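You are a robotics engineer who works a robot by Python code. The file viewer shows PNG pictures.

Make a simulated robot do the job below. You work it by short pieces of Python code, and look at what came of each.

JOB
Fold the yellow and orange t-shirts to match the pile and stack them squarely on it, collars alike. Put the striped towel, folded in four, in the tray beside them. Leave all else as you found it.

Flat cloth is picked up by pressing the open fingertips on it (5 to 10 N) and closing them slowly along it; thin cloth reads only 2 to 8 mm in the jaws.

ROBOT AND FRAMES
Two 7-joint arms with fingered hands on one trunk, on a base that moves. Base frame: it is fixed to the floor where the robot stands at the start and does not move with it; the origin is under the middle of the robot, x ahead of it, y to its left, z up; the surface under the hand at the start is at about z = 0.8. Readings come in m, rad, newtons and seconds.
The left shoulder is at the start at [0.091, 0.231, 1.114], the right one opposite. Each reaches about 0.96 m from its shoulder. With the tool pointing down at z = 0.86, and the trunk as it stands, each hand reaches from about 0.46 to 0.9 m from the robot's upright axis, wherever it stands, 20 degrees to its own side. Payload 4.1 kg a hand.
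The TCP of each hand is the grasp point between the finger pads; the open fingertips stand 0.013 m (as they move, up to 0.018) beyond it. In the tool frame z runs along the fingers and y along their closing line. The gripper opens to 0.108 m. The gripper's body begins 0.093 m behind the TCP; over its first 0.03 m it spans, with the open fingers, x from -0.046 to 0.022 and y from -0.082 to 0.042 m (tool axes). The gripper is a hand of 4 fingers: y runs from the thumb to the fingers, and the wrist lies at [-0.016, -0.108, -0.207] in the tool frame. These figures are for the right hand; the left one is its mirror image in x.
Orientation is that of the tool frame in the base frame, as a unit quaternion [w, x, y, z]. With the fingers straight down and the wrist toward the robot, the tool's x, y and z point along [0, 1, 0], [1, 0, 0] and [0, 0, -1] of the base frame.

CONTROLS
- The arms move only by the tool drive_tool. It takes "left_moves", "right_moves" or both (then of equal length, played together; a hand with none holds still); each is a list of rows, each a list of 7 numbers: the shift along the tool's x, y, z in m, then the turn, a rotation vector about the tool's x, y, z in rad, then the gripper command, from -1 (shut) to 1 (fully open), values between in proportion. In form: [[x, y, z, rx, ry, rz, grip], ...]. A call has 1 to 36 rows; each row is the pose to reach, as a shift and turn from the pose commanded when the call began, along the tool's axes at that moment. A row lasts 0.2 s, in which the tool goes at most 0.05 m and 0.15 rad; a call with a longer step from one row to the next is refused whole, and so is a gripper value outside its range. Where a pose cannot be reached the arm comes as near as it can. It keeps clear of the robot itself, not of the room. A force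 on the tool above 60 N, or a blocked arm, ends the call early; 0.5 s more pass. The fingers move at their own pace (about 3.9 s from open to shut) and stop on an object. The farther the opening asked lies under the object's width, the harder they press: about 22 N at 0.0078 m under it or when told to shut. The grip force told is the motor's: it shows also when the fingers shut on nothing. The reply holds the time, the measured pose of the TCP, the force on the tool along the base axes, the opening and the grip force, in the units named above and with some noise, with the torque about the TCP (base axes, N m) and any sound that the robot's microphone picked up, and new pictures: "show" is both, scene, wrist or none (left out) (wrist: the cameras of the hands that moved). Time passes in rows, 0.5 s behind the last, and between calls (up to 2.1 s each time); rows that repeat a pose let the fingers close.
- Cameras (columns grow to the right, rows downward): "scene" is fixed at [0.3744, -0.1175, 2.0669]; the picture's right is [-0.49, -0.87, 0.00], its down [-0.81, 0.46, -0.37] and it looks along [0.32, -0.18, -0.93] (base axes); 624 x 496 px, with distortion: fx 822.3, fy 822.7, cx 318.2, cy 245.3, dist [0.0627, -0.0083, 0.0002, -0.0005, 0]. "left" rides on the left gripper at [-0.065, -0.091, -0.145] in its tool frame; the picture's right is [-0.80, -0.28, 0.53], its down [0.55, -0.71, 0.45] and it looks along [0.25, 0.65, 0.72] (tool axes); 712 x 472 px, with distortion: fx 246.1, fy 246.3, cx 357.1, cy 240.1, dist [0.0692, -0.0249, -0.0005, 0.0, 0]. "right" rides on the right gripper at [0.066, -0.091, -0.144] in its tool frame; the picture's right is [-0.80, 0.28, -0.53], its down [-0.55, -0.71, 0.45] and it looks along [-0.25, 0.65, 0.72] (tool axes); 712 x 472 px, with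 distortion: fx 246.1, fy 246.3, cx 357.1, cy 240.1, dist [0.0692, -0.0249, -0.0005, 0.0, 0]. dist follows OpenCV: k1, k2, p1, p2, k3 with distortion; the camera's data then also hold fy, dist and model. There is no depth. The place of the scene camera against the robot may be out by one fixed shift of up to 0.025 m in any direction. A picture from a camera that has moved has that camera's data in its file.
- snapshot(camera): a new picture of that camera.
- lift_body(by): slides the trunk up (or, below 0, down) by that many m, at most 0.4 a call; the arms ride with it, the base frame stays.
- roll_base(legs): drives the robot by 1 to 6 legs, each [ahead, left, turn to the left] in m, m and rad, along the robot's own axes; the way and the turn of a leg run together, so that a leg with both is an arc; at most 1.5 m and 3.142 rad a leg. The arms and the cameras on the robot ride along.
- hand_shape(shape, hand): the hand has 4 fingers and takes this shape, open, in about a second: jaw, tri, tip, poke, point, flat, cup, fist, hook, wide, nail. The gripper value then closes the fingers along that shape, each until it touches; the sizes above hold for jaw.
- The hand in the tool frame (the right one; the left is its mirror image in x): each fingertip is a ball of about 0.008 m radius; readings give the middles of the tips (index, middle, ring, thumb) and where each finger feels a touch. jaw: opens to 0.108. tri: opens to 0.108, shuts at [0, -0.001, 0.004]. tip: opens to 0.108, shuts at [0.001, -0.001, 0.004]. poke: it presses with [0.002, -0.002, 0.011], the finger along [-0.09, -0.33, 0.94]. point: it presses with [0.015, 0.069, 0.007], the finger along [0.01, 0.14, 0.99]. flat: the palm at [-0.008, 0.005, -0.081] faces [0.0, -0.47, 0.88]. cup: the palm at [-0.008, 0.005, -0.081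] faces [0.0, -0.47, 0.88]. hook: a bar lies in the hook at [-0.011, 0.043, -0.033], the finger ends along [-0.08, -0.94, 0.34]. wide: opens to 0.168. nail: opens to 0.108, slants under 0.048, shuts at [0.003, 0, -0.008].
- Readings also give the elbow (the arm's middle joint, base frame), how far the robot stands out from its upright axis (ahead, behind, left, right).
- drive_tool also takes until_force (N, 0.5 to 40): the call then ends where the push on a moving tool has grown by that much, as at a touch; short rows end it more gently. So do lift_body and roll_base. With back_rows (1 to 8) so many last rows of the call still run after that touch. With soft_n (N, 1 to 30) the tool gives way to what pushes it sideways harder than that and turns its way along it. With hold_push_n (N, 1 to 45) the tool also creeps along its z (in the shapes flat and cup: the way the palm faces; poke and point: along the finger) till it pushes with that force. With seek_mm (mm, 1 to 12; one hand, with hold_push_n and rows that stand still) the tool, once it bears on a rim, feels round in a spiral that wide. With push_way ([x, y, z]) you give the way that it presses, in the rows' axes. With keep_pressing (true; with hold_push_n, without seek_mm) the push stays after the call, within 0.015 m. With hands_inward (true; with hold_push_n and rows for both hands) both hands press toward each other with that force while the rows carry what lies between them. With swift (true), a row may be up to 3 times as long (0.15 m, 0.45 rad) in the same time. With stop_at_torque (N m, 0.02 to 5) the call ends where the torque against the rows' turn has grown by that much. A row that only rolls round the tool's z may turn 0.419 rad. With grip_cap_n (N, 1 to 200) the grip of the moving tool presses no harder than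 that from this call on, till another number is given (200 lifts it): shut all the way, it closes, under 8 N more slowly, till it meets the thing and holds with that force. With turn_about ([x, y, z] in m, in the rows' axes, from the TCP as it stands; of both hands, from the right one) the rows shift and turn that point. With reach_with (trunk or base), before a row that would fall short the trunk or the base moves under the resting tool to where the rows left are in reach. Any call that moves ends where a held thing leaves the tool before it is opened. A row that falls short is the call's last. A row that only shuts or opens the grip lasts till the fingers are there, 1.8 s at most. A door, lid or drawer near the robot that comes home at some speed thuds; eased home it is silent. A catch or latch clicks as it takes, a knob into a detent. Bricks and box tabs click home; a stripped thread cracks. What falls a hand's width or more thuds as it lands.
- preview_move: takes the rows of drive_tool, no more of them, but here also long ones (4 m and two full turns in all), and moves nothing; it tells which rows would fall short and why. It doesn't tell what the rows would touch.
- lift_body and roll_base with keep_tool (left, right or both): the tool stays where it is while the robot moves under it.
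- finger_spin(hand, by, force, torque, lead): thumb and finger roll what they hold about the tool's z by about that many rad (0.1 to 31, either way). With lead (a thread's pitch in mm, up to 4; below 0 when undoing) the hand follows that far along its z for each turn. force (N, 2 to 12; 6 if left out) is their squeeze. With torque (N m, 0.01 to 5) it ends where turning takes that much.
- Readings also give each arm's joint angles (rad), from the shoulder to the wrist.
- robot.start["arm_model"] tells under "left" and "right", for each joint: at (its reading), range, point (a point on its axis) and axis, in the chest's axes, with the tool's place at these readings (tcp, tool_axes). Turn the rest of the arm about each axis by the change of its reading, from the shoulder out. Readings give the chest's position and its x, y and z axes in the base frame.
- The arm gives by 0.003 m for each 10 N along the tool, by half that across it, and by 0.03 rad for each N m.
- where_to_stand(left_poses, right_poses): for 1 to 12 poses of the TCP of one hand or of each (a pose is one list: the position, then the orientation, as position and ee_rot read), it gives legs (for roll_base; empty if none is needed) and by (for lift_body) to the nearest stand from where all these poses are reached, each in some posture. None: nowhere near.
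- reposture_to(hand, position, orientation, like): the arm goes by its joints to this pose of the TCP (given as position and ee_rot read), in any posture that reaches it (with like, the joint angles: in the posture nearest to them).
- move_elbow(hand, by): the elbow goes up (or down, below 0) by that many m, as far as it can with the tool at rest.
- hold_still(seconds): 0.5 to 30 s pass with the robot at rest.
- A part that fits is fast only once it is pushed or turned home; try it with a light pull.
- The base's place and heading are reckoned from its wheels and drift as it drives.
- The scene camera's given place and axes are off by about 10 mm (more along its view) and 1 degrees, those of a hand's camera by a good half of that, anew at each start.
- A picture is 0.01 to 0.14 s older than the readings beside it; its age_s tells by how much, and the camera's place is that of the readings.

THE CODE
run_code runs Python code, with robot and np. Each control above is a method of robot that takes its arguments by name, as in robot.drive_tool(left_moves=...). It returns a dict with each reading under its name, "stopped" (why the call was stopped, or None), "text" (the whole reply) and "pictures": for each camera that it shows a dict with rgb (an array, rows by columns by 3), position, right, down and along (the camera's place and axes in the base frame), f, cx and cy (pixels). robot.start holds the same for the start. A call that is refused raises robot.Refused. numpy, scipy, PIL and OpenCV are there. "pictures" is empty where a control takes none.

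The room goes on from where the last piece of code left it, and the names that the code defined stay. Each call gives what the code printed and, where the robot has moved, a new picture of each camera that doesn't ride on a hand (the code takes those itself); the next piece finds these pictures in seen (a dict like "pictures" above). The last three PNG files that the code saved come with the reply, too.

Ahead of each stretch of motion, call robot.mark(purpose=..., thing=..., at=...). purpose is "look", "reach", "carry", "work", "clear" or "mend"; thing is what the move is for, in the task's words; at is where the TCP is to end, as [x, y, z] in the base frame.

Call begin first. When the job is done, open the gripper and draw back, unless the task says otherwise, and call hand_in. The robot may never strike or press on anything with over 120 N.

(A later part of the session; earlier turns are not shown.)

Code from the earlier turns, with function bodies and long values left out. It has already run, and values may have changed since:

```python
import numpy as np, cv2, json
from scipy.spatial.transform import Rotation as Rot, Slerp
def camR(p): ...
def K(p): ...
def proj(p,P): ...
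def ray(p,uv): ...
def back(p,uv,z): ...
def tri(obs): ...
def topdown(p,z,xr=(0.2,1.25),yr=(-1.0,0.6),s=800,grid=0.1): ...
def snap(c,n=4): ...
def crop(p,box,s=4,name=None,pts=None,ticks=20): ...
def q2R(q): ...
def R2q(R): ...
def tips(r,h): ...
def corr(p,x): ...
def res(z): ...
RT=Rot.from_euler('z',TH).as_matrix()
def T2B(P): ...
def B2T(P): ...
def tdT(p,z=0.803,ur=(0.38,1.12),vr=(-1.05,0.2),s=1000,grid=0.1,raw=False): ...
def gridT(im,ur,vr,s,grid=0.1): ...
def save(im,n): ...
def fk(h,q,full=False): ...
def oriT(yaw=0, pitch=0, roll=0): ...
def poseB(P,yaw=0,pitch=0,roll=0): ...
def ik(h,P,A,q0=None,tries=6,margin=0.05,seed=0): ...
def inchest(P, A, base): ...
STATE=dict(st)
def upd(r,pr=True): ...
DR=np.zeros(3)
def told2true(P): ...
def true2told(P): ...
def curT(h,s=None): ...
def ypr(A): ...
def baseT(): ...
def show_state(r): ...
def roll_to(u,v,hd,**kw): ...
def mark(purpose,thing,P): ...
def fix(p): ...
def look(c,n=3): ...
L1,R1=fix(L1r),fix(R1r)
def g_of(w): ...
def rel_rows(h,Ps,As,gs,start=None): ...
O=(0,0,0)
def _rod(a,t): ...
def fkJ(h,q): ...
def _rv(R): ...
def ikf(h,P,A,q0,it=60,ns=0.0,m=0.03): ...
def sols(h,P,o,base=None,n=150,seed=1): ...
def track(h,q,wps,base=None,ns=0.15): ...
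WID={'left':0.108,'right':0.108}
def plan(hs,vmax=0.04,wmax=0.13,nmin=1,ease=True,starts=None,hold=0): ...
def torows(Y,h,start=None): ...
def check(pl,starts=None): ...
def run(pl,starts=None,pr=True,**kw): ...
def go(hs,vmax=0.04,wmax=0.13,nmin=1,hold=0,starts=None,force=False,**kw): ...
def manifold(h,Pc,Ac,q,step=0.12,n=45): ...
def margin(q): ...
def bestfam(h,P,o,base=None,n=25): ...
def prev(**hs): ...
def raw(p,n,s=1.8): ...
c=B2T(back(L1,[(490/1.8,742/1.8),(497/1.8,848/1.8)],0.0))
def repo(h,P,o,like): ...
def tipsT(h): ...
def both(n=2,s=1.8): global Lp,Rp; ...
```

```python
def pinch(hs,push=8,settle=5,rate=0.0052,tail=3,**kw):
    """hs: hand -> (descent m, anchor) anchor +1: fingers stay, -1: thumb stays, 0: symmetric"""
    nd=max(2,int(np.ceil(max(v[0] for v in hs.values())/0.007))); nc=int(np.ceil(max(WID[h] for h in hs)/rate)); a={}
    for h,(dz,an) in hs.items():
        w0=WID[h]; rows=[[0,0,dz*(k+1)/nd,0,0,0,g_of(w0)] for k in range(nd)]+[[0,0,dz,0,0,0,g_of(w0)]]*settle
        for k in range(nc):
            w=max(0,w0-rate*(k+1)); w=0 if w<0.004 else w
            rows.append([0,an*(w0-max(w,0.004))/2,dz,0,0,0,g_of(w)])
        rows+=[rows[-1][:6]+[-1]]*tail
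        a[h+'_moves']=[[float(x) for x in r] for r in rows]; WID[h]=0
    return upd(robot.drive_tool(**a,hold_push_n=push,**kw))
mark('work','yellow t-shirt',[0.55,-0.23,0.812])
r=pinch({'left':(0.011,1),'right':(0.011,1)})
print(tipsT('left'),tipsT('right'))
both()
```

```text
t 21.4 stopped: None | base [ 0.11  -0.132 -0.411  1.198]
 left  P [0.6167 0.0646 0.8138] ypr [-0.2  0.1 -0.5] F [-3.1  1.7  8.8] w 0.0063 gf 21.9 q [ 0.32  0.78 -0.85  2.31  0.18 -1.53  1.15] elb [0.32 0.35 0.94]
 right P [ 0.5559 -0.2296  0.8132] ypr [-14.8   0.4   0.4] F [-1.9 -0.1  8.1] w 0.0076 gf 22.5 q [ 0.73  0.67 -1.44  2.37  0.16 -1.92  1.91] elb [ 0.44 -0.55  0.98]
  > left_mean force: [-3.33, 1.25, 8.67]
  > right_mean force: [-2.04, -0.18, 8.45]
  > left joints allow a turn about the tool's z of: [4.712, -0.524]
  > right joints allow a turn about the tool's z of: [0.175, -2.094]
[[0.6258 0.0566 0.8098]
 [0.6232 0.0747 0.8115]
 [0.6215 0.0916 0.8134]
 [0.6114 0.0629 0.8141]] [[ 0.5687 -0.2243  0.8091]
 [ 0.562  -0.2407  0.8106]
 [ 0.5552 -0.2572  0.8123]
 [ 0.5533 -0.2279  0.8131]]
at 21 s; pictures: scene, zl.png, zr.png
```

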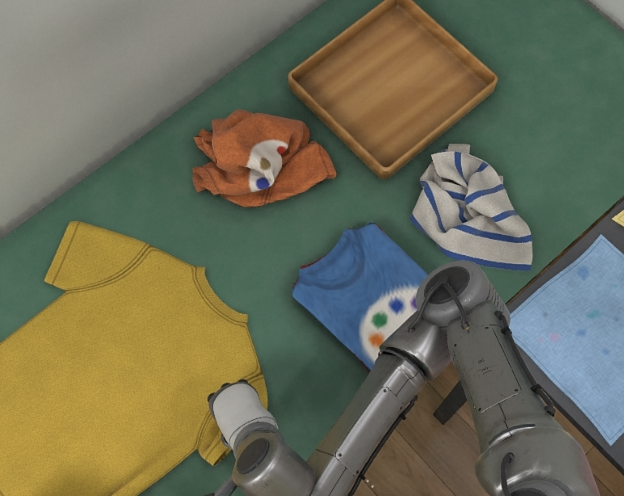

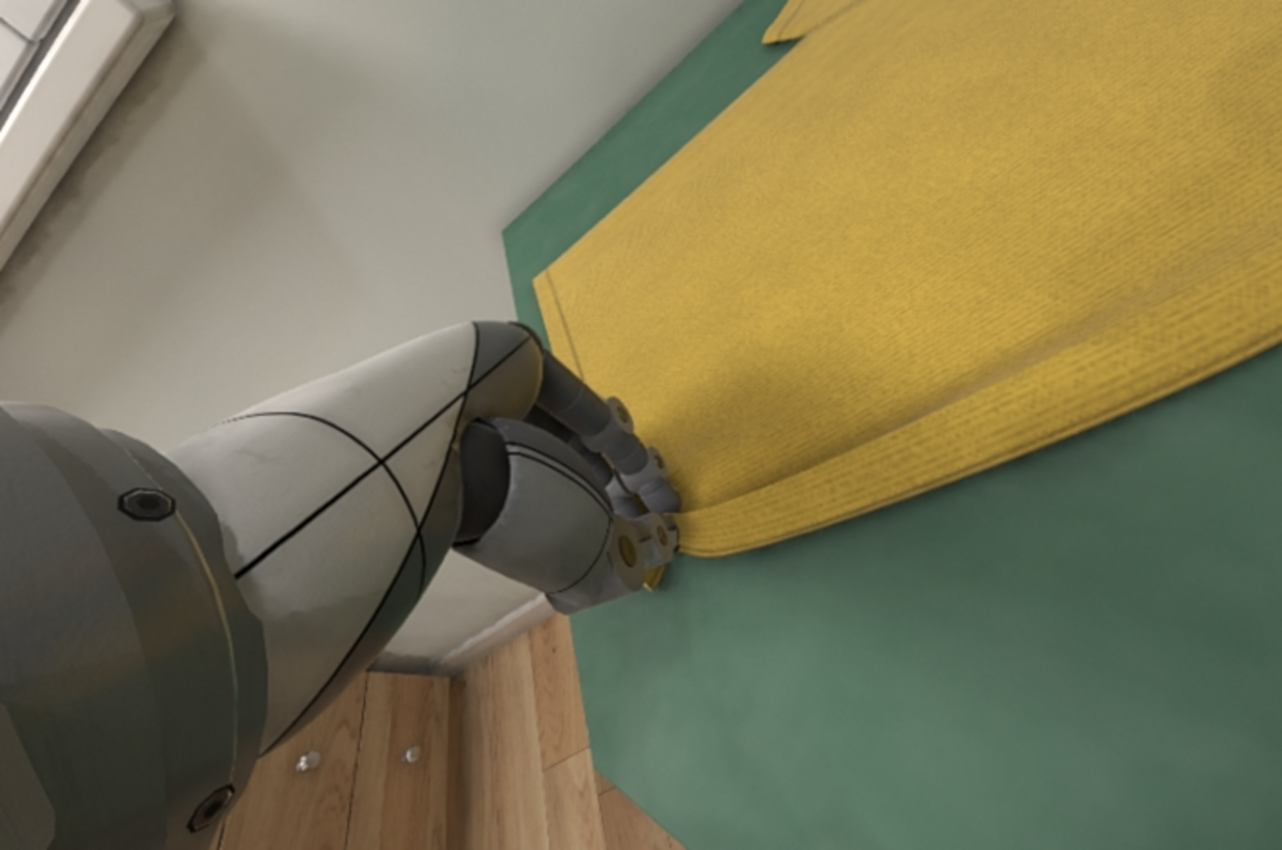

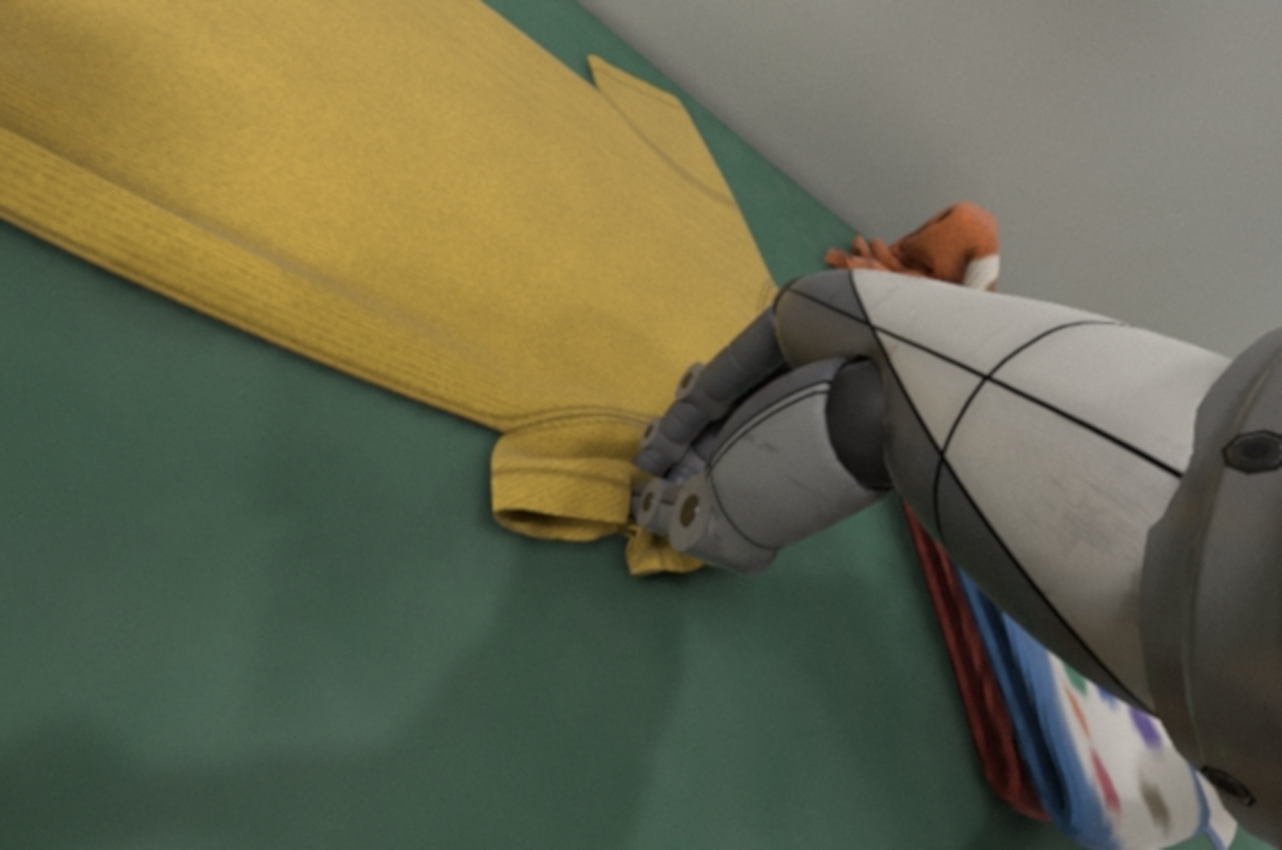

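```python
mark('work','yellow t-shirt',[0.735,-0.23,0.83])
r=go({'left':[([0.635,0.065,0.842],(0,-5,0),0),([0.668,0.065,0.868],(0,-15,0),0),([0.682,0.065,0.855],(0,-22,0),0),([0.680,0.065,0.830],(0,-25,0),0)],
      'right':[([0.595,-0.230,0.862],(-10,-5,0),0),([0.66,-0.231,0.908],(0,-15,0),0),([0.715,-0.231,0.885],(10,-22,0),0),([0.735,-0.230,0.832],(15,-25,0),0)]},vmax=0.022)
both()
Sp=look('scene',2); save(tdT(Sp,z=0.808,ur=(0.42,1.06),vr=(-0.45,0.15),s=1500),'zs.png')
```

```text
preview 14 rows: ['every row is in reach']
t 24.7 stopped: None | base [ 0.11  -0.132 -0.411  1.199]
 left  P [0.68   0.0647 0.8262] ypr [  0.2 -25.    0.3] F [-1.2  2.4  0. ] w 0.0013 gf 22.3 q [ 0.63  0.7  -0.72  1.97  0.79 -1.75  1.  ] elb [0.43 0.31 0.98]
 right P [ 0.7352 -0.2312  0.8271] ypr [ 14.9 -25.5   0.2] F [-0.6 -0.8  2.1] w 0.0 gf 21.7 q [ 1.02  0.65 -1.13  1.72  1.02 -1.45  0.94] elb [ 0.52 -0.52  1.06]
  > left joints allow a turn about the tool's z of: [3.665, -2.618]
  > right joints allow a turn about the tool's z of: [2.094, -1.92]
at 26 s; pictures: scene, zl.png, zr.png, zs.png
```

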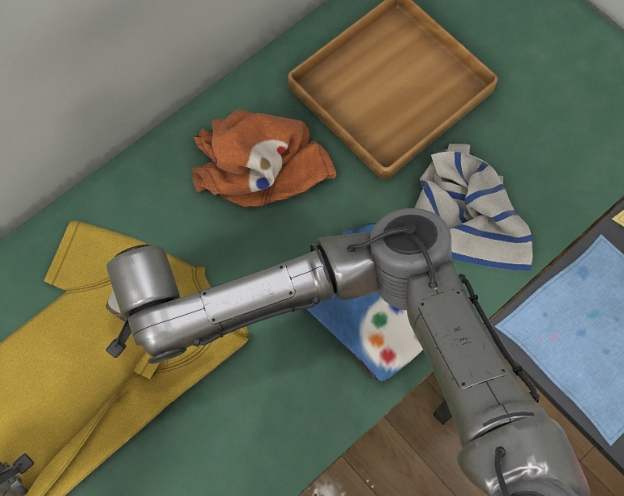

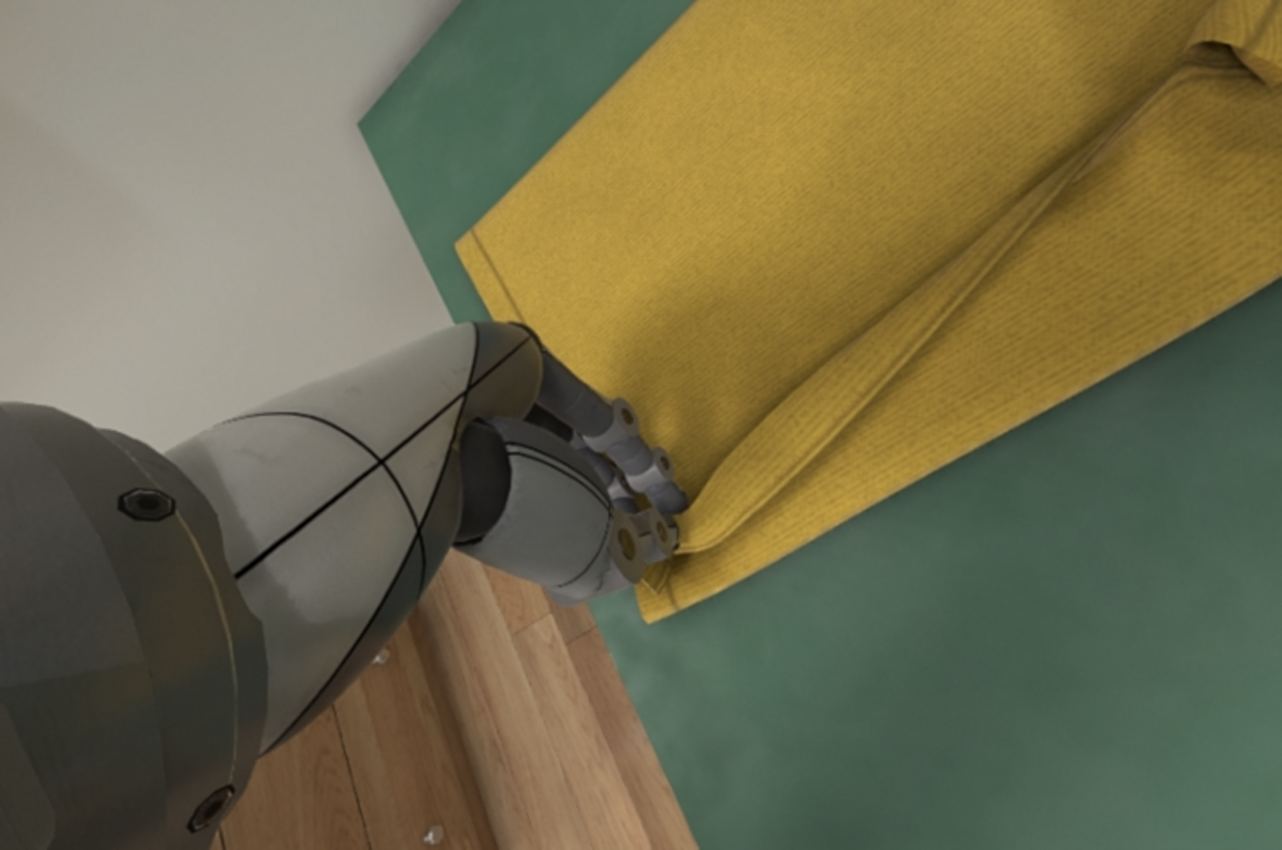

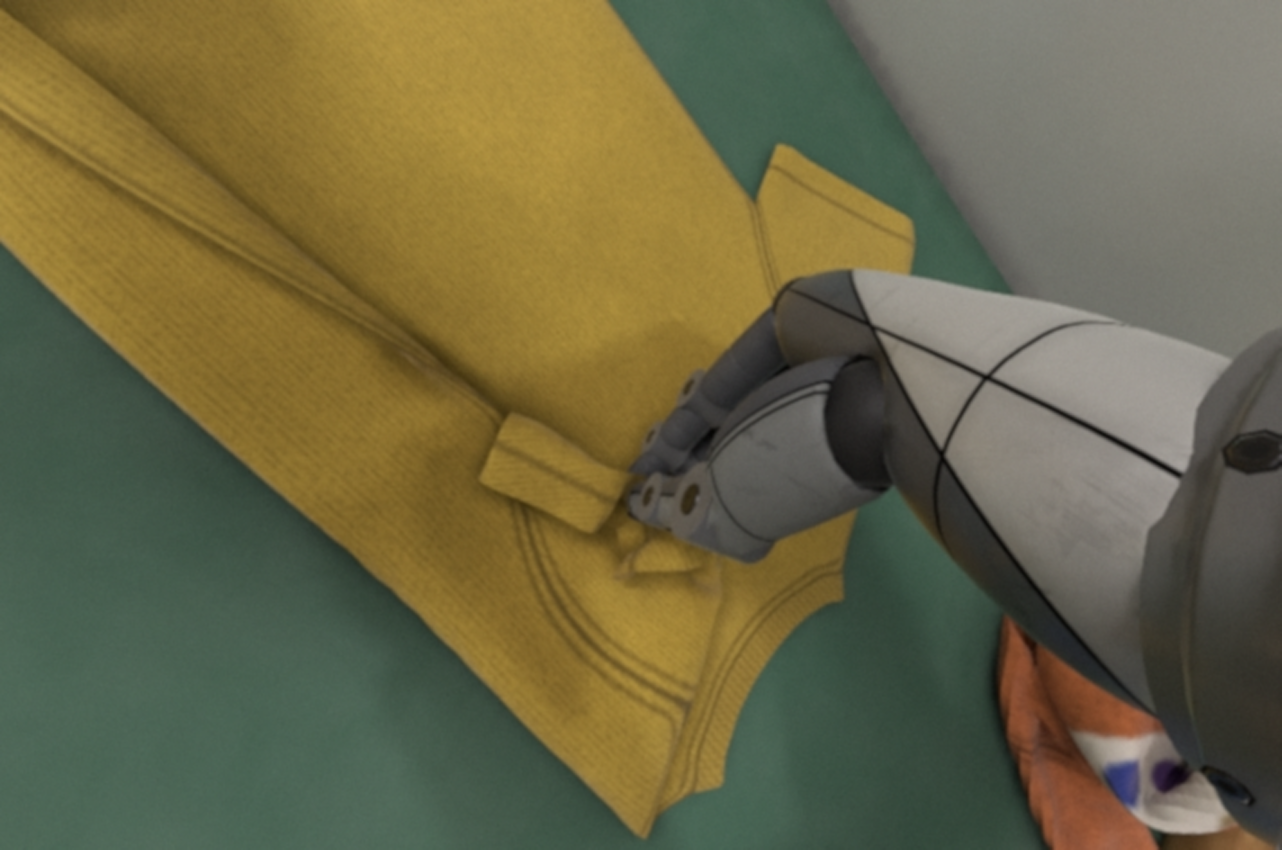

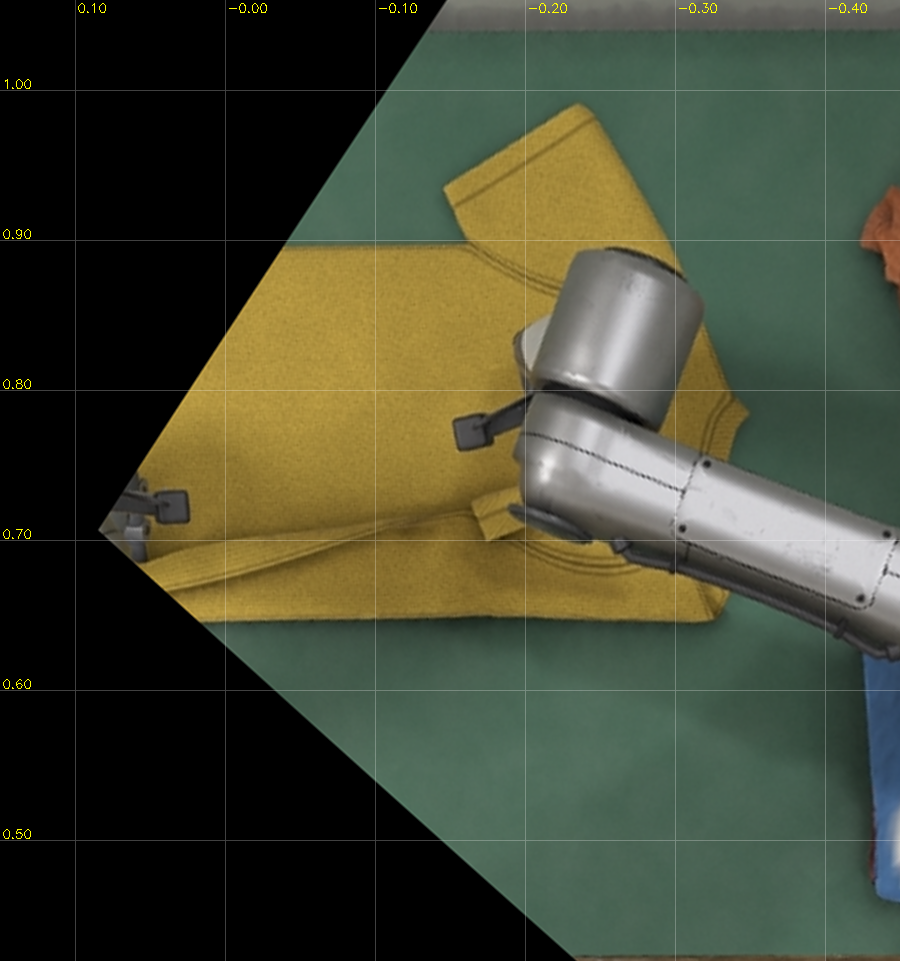

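```python
mark('clear','yellow t-shirt',[0.80,-0.23,0.86])
r=go({'left':[([0.692,0.065,0.829],(0,-5,0),0.022),([0.712,0.065,0.829],O,0.042),([0.755,0.065,0.831],O,0.042),([0.80,0.065,0.86],O,0.038)],
      'right':[([0.747,-0.227,0.831],(20,-5,0),0.022),([0.768,-0.218,0.831],(25,0,0),0.046),([0.812,-0.20,0.833],(28,0,0),0.046),([0.86,-0.205,0.865],(30,0,0),0.046)]},vmax=0.025)
mark('reach','yellow t-shirt',[0.936,-0.2225,0.815])
r=go({'left':[([0.848,0.066,0.853],O,0.032),([0.865,0.066,0.828],O,0.032)],
      'right':[([0.915,-0.218,0.858],(32,0,0),0.046),([0.936,-0.2225,0.828],(32,0,0),0.046)]},vmax=0.03)
both()
Sp=look('scene',2); save(tdT(Sp,z=0.806,ur=(0.42,1.06),vr=(-0.45,0.15),s=1500),'zs.png')
```

```text
preview 14 rows: ['every row is in reach']
t 29.5 stopped: None | base [ 0.11  -0.132 -0.411  1.199]
 left  P [0.7998 0.0657 0.8598] ypr [ 0.  -0.5  0.1] F [-1.   1.  -0.7] w 0.0373 gf 0.2 q [ 0.68  0.68 -0.75  1.84  0.46 -1.42  0.96] elb [0.44 0.3  0.98]
 right P [ 0.8601 -0.2054  0.865 ] ypr [29.7 -0.2 -0.1] F [ 0.5 -1.6  0.1] w 0.0459 gf 0.1 q [ 1.07  0.64 -1.15  1.54  0.85 -0.97  0.67] elb [ 0.53 -0.52  1.08]
  > left joints allow a turn about the tool's z of: [3.665, -1.047]
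  > right joints allow a turn about the tool's z of: [2.094, -1.222]
preview 4 rows: ['every row is in reach']
t 30.9 stopped: None | base [ 0.11  -0.132 -0.411  1.198]
 left  P [0.8656 0.0658 0.8286] ypr [0.1 0.2 0.1] F [-0.2 -1.1  0.1] w 0.0327 gf 0.0 q [ 0.77  0.61 -0.79  1.55  0.46 -1.24  0.9 ] elb [0.47 0.27 0.99]
 right P [ 0.9359 -0.2225  0.8287] ypr [32.   0.1  0. ] F [-2.  -0.6  1.5] w 0.0459 gf 0.1 q [ 1.14  0.5  -1.16  1.1   1.07 -0.8   0.31] elb [ 0.55 -0.46  1.08]
  > left joints allow a turn about the tool's z of: [1.745, -1.92]
  > right joints allow a turn about the tool's z of: [1.571, -0.524]
at 31 s; pictures: scene, zl.png, zr.png, zs.png
```

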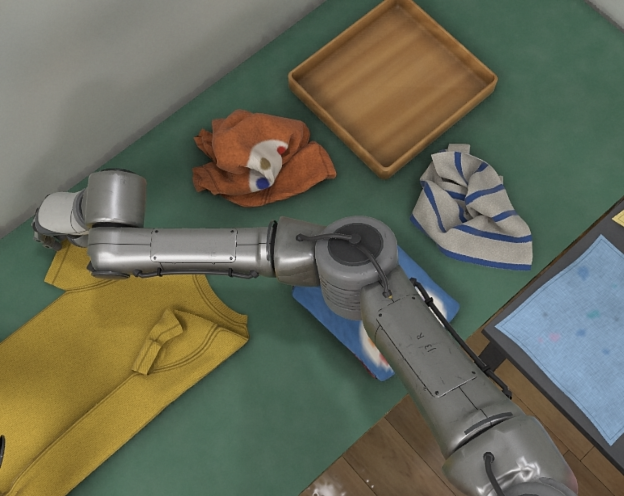

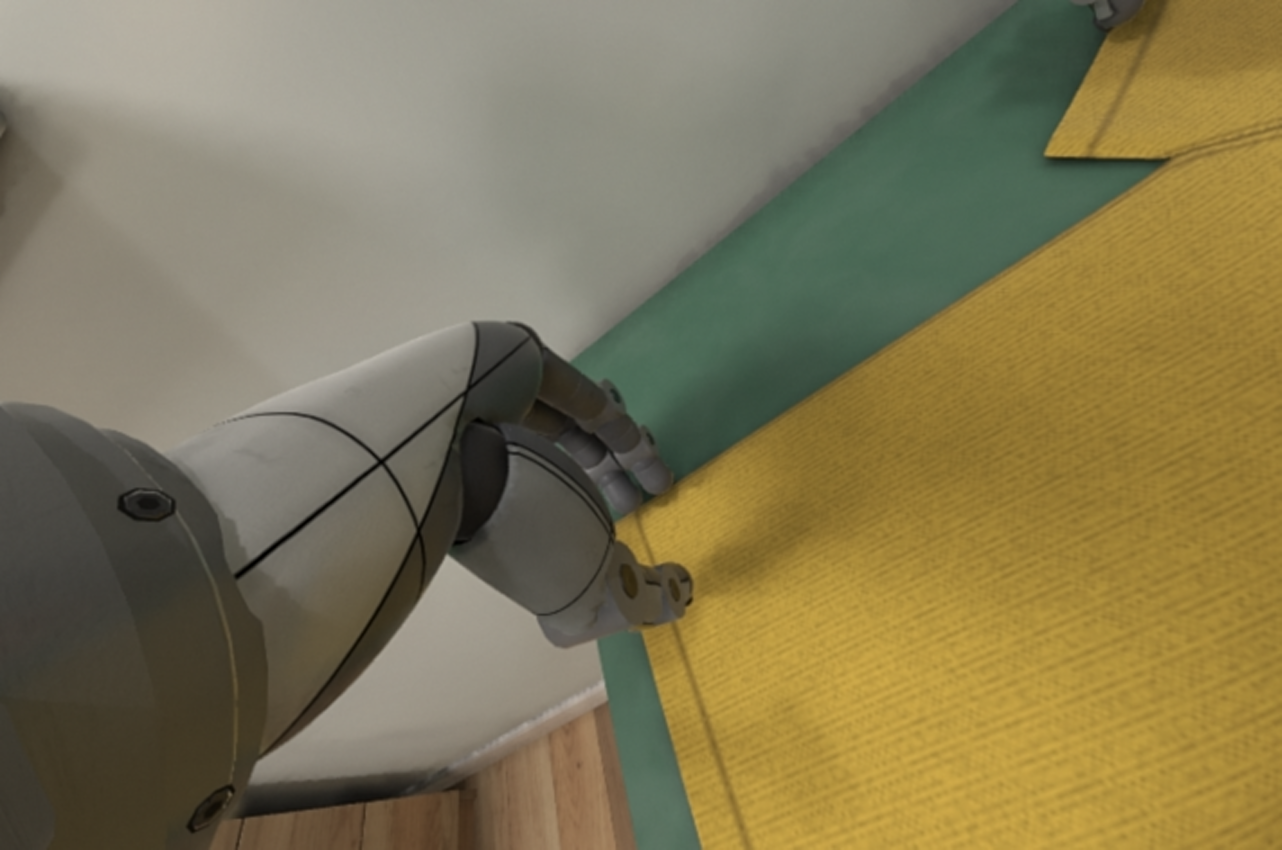

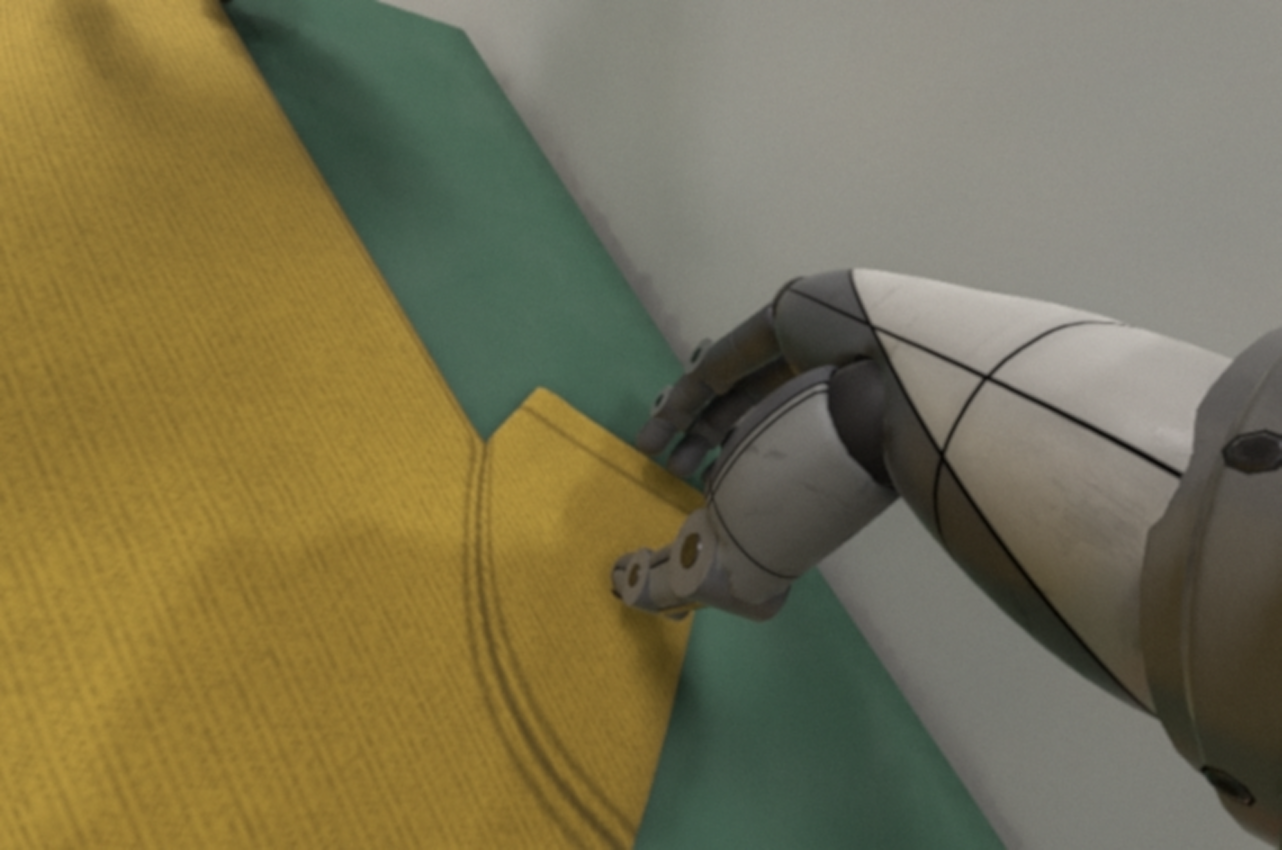

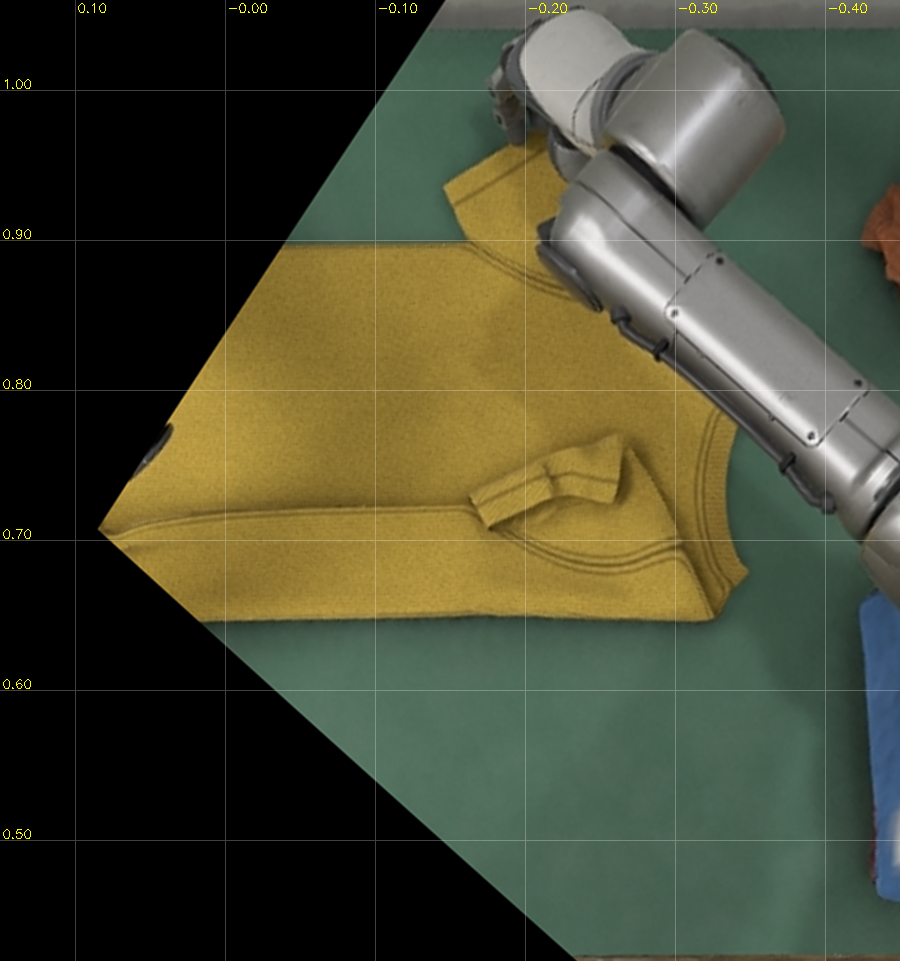

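```python
Sp=look('scene',6)
crop(Sp,(0,280,270,496),4,'z1.png')
def overlay(im,ur,vr,s,pts,col=(255,0,255),rad=0.008):
    for p in np.atleast_2d(pts): cv2.circle(im,(int((vr[1]-p[1])*s),int((ur[1]-p[0])*s)),max(2,int(rad*s)),col,1)
    return im
def tdv(p,z,ur,vr,s,grid=0.02,hands=('left','right')):
    im=tdT(p,z,ur,vr,s,grid)
    for h in hands: overlay(im,ur,vr,s,tipsT(h))
    return im
a=tdv(Lp,0.803,(0.80,0.98),(-0.05,0.13),3000); b=tdv(Rp,0.803,(0.85,1.03),(-0.30,-0.12),3000)
save(np.hstack([a[:540,:540],b[:540,:540]]),'z2.png')
```

```text
at 31 s; pictures: z1.png, z2.png
```

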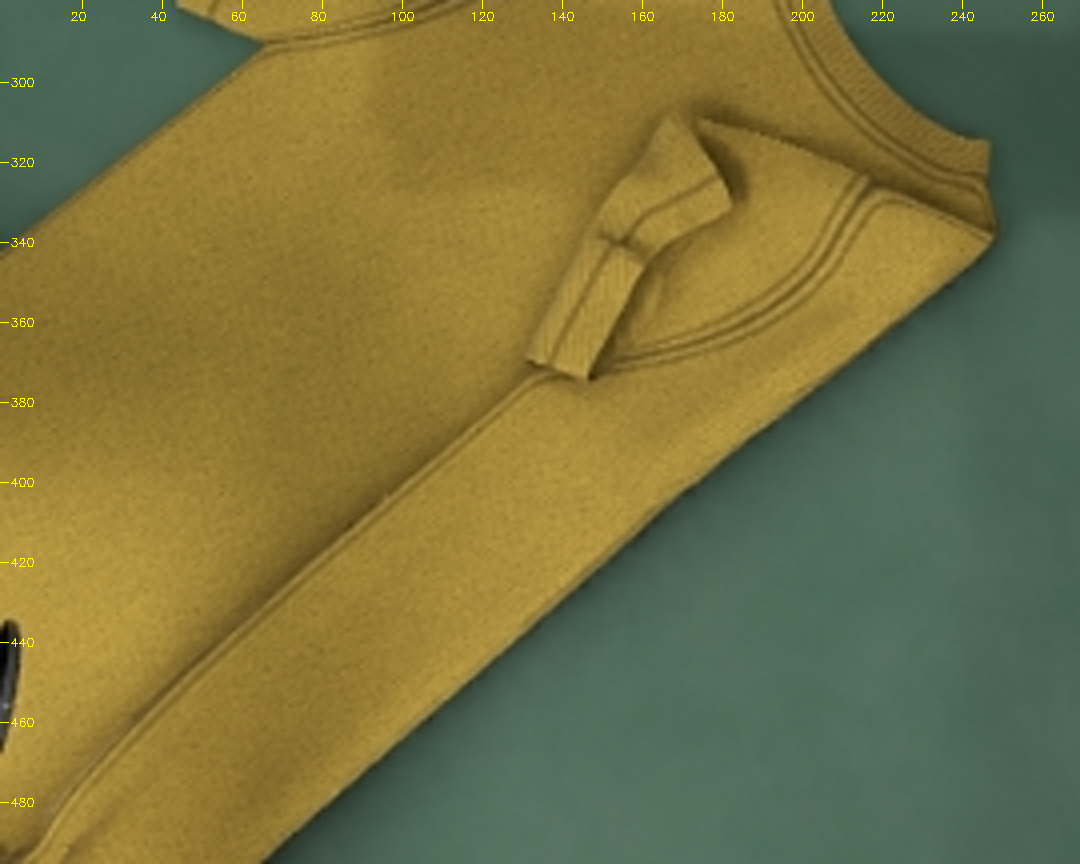

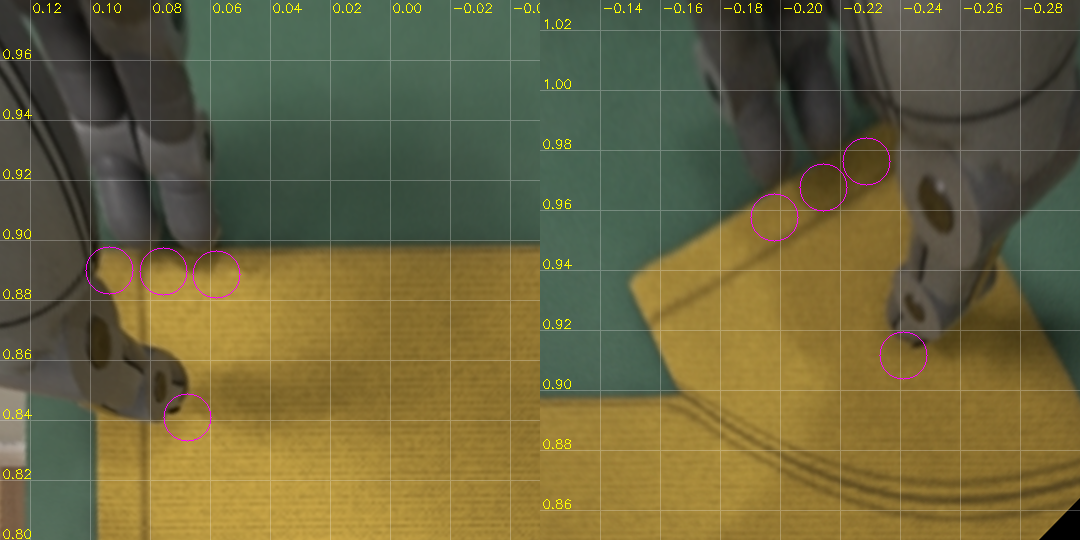

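```python
mark('mend','yellow t-shirt',[0.686,-0.23,0.835])
r=go({'left':[([0.77,0.066,0.865],(0,-5,0),0.028),([0.685,0.066,0.858],(0,-10,0),0.024),([0.658,0.066,0.838],(0,-10,0),0.024)],
      'right':[([0.82,-0.225,0.87],(28,-5,0),0.034),([0.715,-0.228,0.86],(22,-10,0),0.024),([0.686,-0.230,0.838],(20,-10,0),0.024)]},vmax=0.035)
both()
a=tdv(Lp,0.809,(0.62,0.80),(-0.05,0.13),3000); b=tdv(Rp,0.812,(0.63,0.81),(-0.30,-0.12),3000)
save(np.hstack([a[:540,:540],b[:540,:540]]),'z2.png')
```

```text
preview 9 rows: ['every row is in reach']
t 33.2 stopped: None | base [ 0.11  -0.132 -0.411  1.198]
 left  P [0.658  0.0662 0.8369] ypr [-0.  -9.8 -0.1] F [-0.5  1.  -1. ] w 0.0261 gf 0.0 q [ 0.5   0.76 -0.75  2.2   0.51 -1.64  1.09] elb [0.38 0.34 0.96]
 right P [ 0.686  -0.2309  0.8375] ypr [20.1 -9.7  0. ] F [-1.1 -0.7  2.1] w 0.0264 gf 9.5 q [ 0.91  0.8  -1.2   2.08  0.69 -1.32  1.1 ] elb [ 0.48 -0.58  1.05]
  > left joints allow a turn about the tool's z of: [4.189, -0.524]
  > right joints allow a turn about the tool's z of: [1.92, -3.84]
at 33 s; pictures: scene, zl.png, zr.png, z2.png
```

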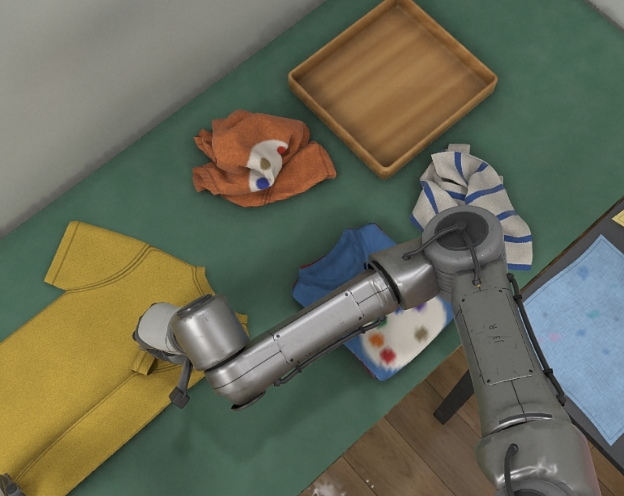

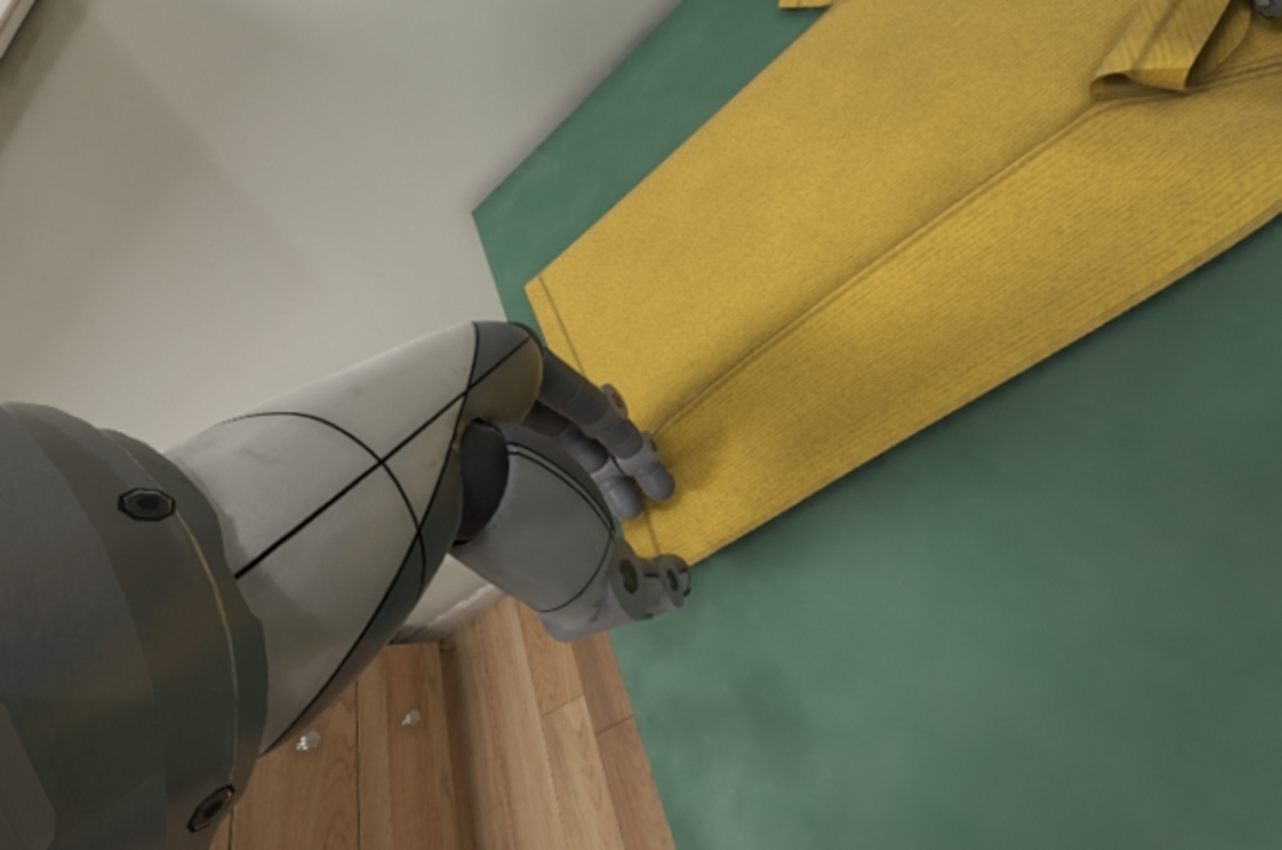

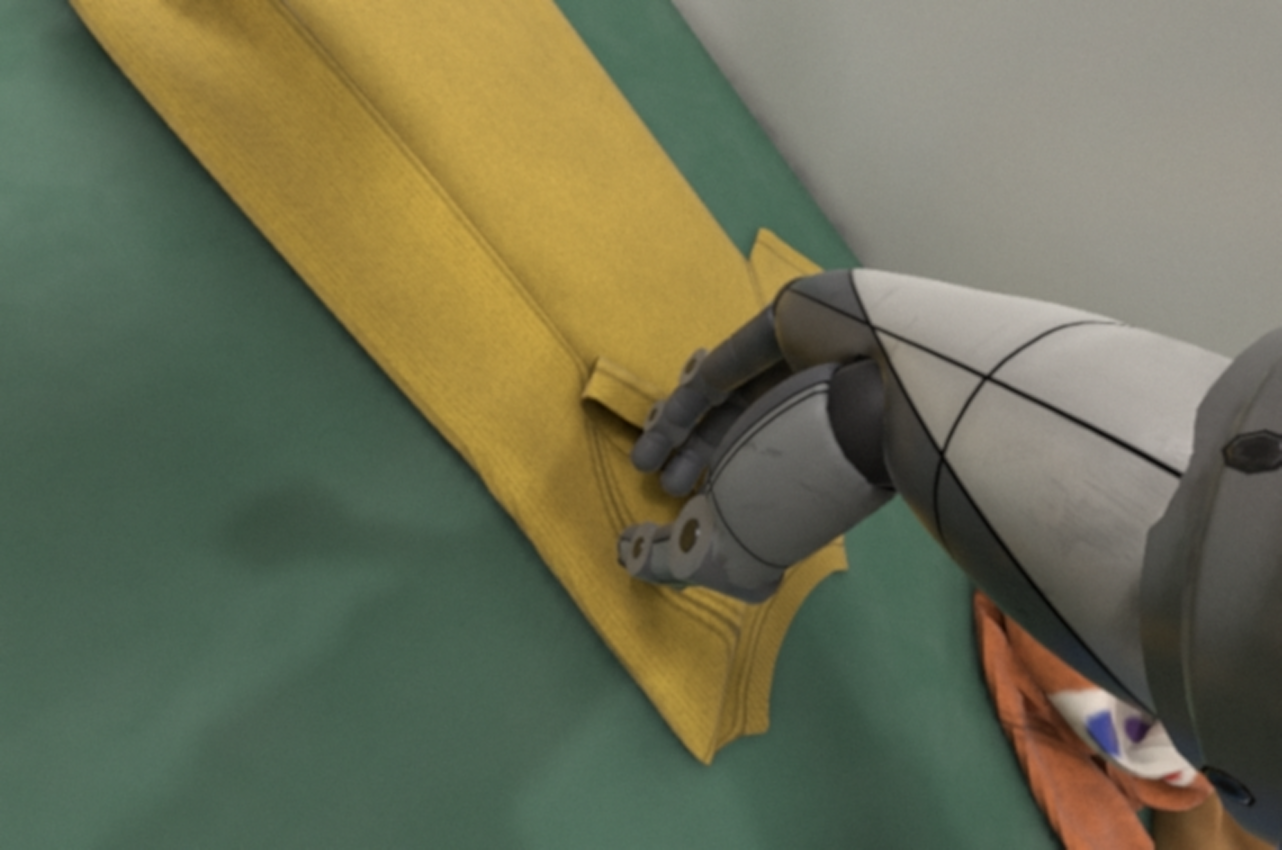

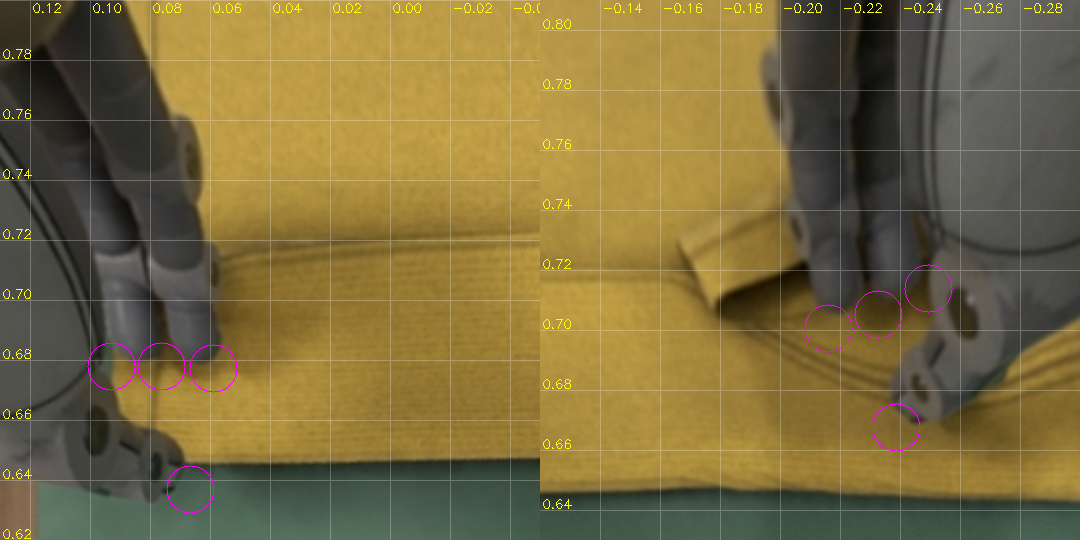

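```python
mark('mend','yellow t-shirt',[0.785,-0.19,0.825])
pl=plan({'left':[([0.668,0.066,0.827],(0,-10,0),0.024),([0.735,0.066,0.825],(0,-10,0),0.024),([0.80,0.066,0.852],(0,-4,0),0.024),([0.871,0.066,0.832],O,0.024)],
      'right':[([0.694,-0.228,0.826],(22,-10,0),0.024),([0.785,-0.192,0.825],(28,-10,0),0.024),([0.865,-0.198,0.855],(31,-4,0),0.024),([0.947,-0.213,0.832],(32,0,0),0.024)]},vmax=0.02)
assert check(pl); r=run(pl)
Sp=look('scene',4); crop(Sp,(0,200,280,496),3.5 and 3,'z1.png')
Lp,Rp=look('left',2),look('right',2)
a=tdv(Lp,0.803,(0.80,0.98),(-0.05,0.13),3000); b=tdv(Rp,0.803,(0.85,1.03),(-0.30,-0.12),3000)
save(np.hstack([a[:540,:540],b[:540,:540]]),'z2.png')
```

```text
preview 16 rows: ['every row is in reach']
t 37.0 stopped: None | base [ 0.11  -0.132 -0.411  1.198]
 left  P [0.8705 0.0663 0.8317] ypr [ 0.  -0.2  0. ] F [-0.2  1.1  0.8] w 0.0261 gf 0.1 q [ 0.78  0.6  -0.78  1.53  0.47 -1.25  0.87] elb [0.47 0.26 0.99]
 right P [ 0.9476 -0.2116  0.8309] ypr [32.2 -0.3 -0.1] F [-0.8 -0.1  1.6] w 0.0224 gf 0.0 q [ 1.18  0.45 -1.18  1.01  1.12 -0.79  0.27] elb [ 0.56 -0.44  1.09]
  > left joints allow a turn about the tool's z of: [1.745, -1.745]
  > right joints allow a turn about the tool's z of: [1.396, -0.349]
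at 37 s; pictures: scene, z1.png, z2.png
```

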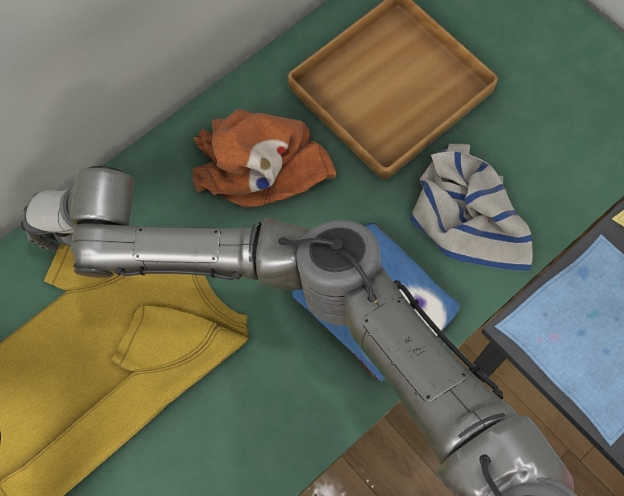

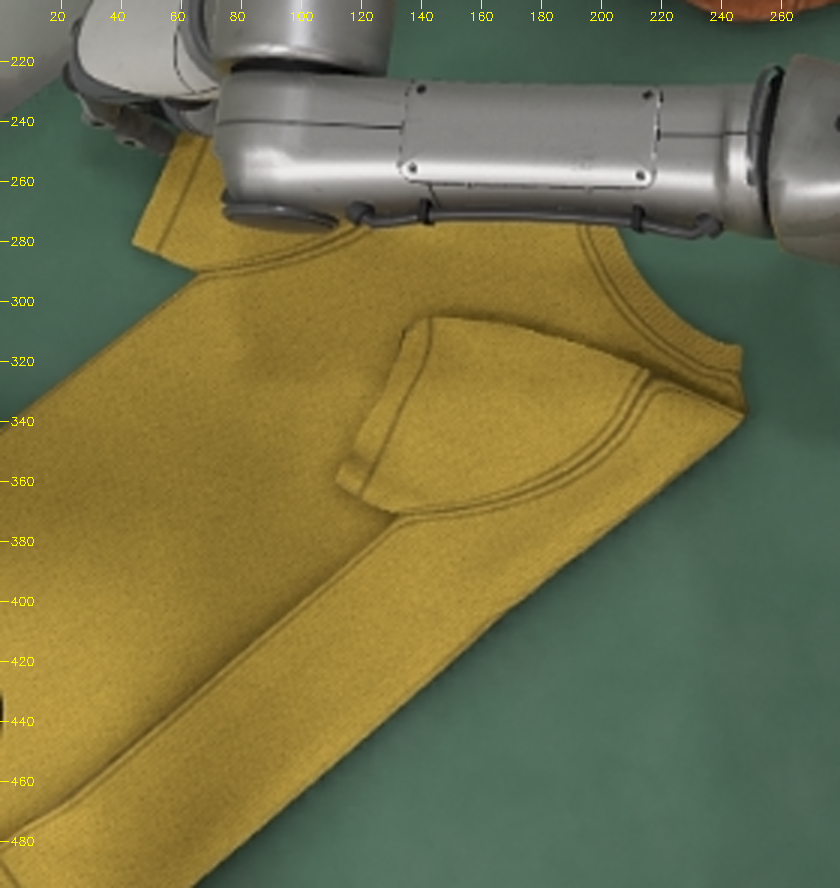

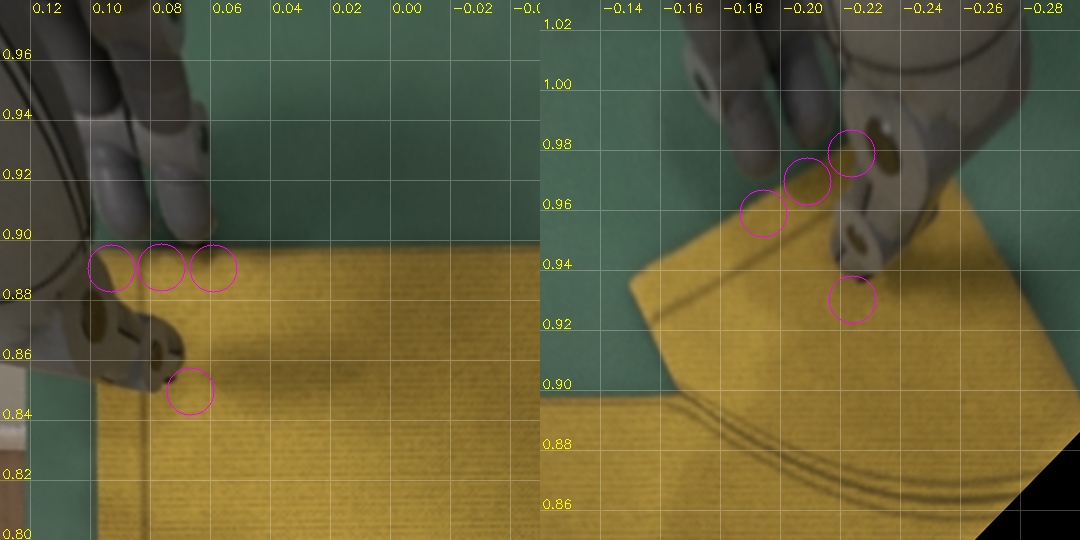

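```python
mark('work','yellow t-shirt',[0.94,-0.217,0.813])
r=pinch({'left':(0.015,-1),'right':(0.0145,-1)},settle=4)
print(tipsT('left'),tipsT('right'))
both()
```

```text
t 40.5 stopped: None | base [ 0.11  -0.132 -0.411  1.198]
 left  P [0.8613 0.0649 0.8137] ypr [ 0.   0.4 -0.3] F [-0.2  0.   9.4] w 0.004 gf 21.9 q [ 0.74  0.59 -0.78  1.53  0.44 -1.22  0.89] elb [0.46 0.26 0.98]
 right P [ 0.9385 -0.217   0.813 ] ypr [32.1  0.  -0.1] F [1.  0.5 8.4] w 0.0083 gf 21.5 q [ 1.14  0.46 -1.18  1.03  1.08 -0.77  0.28] elb [ 0.55 -0.44  1.08]
  > left_mean force: [1.2, 1.42, 8.64]
  > right_mean force: [1.26, -0.02, 8.73]
  > left joints allow a turn about the tool's z of: [1.745, -1.92]
  > right joints allow a turn about the tool's z of: [1.396, -0.349]
[[0.8706 0.0569 0.8094]
 [0.87   0.0745 0.8108]
 [0.8665 0.0915 0.8136]
 [0.8557 0.0627 0.813 ]] [[ 0.9406 -0.205   0.8097]
 [ 0.9543 -0.2188  0.8096]
 [ 0.9578 -0.2363  0.8129]
 [ 0.935  -0.217   0.813 ]]
at 41 s; pictures: scene, zl.png, zr.png
```

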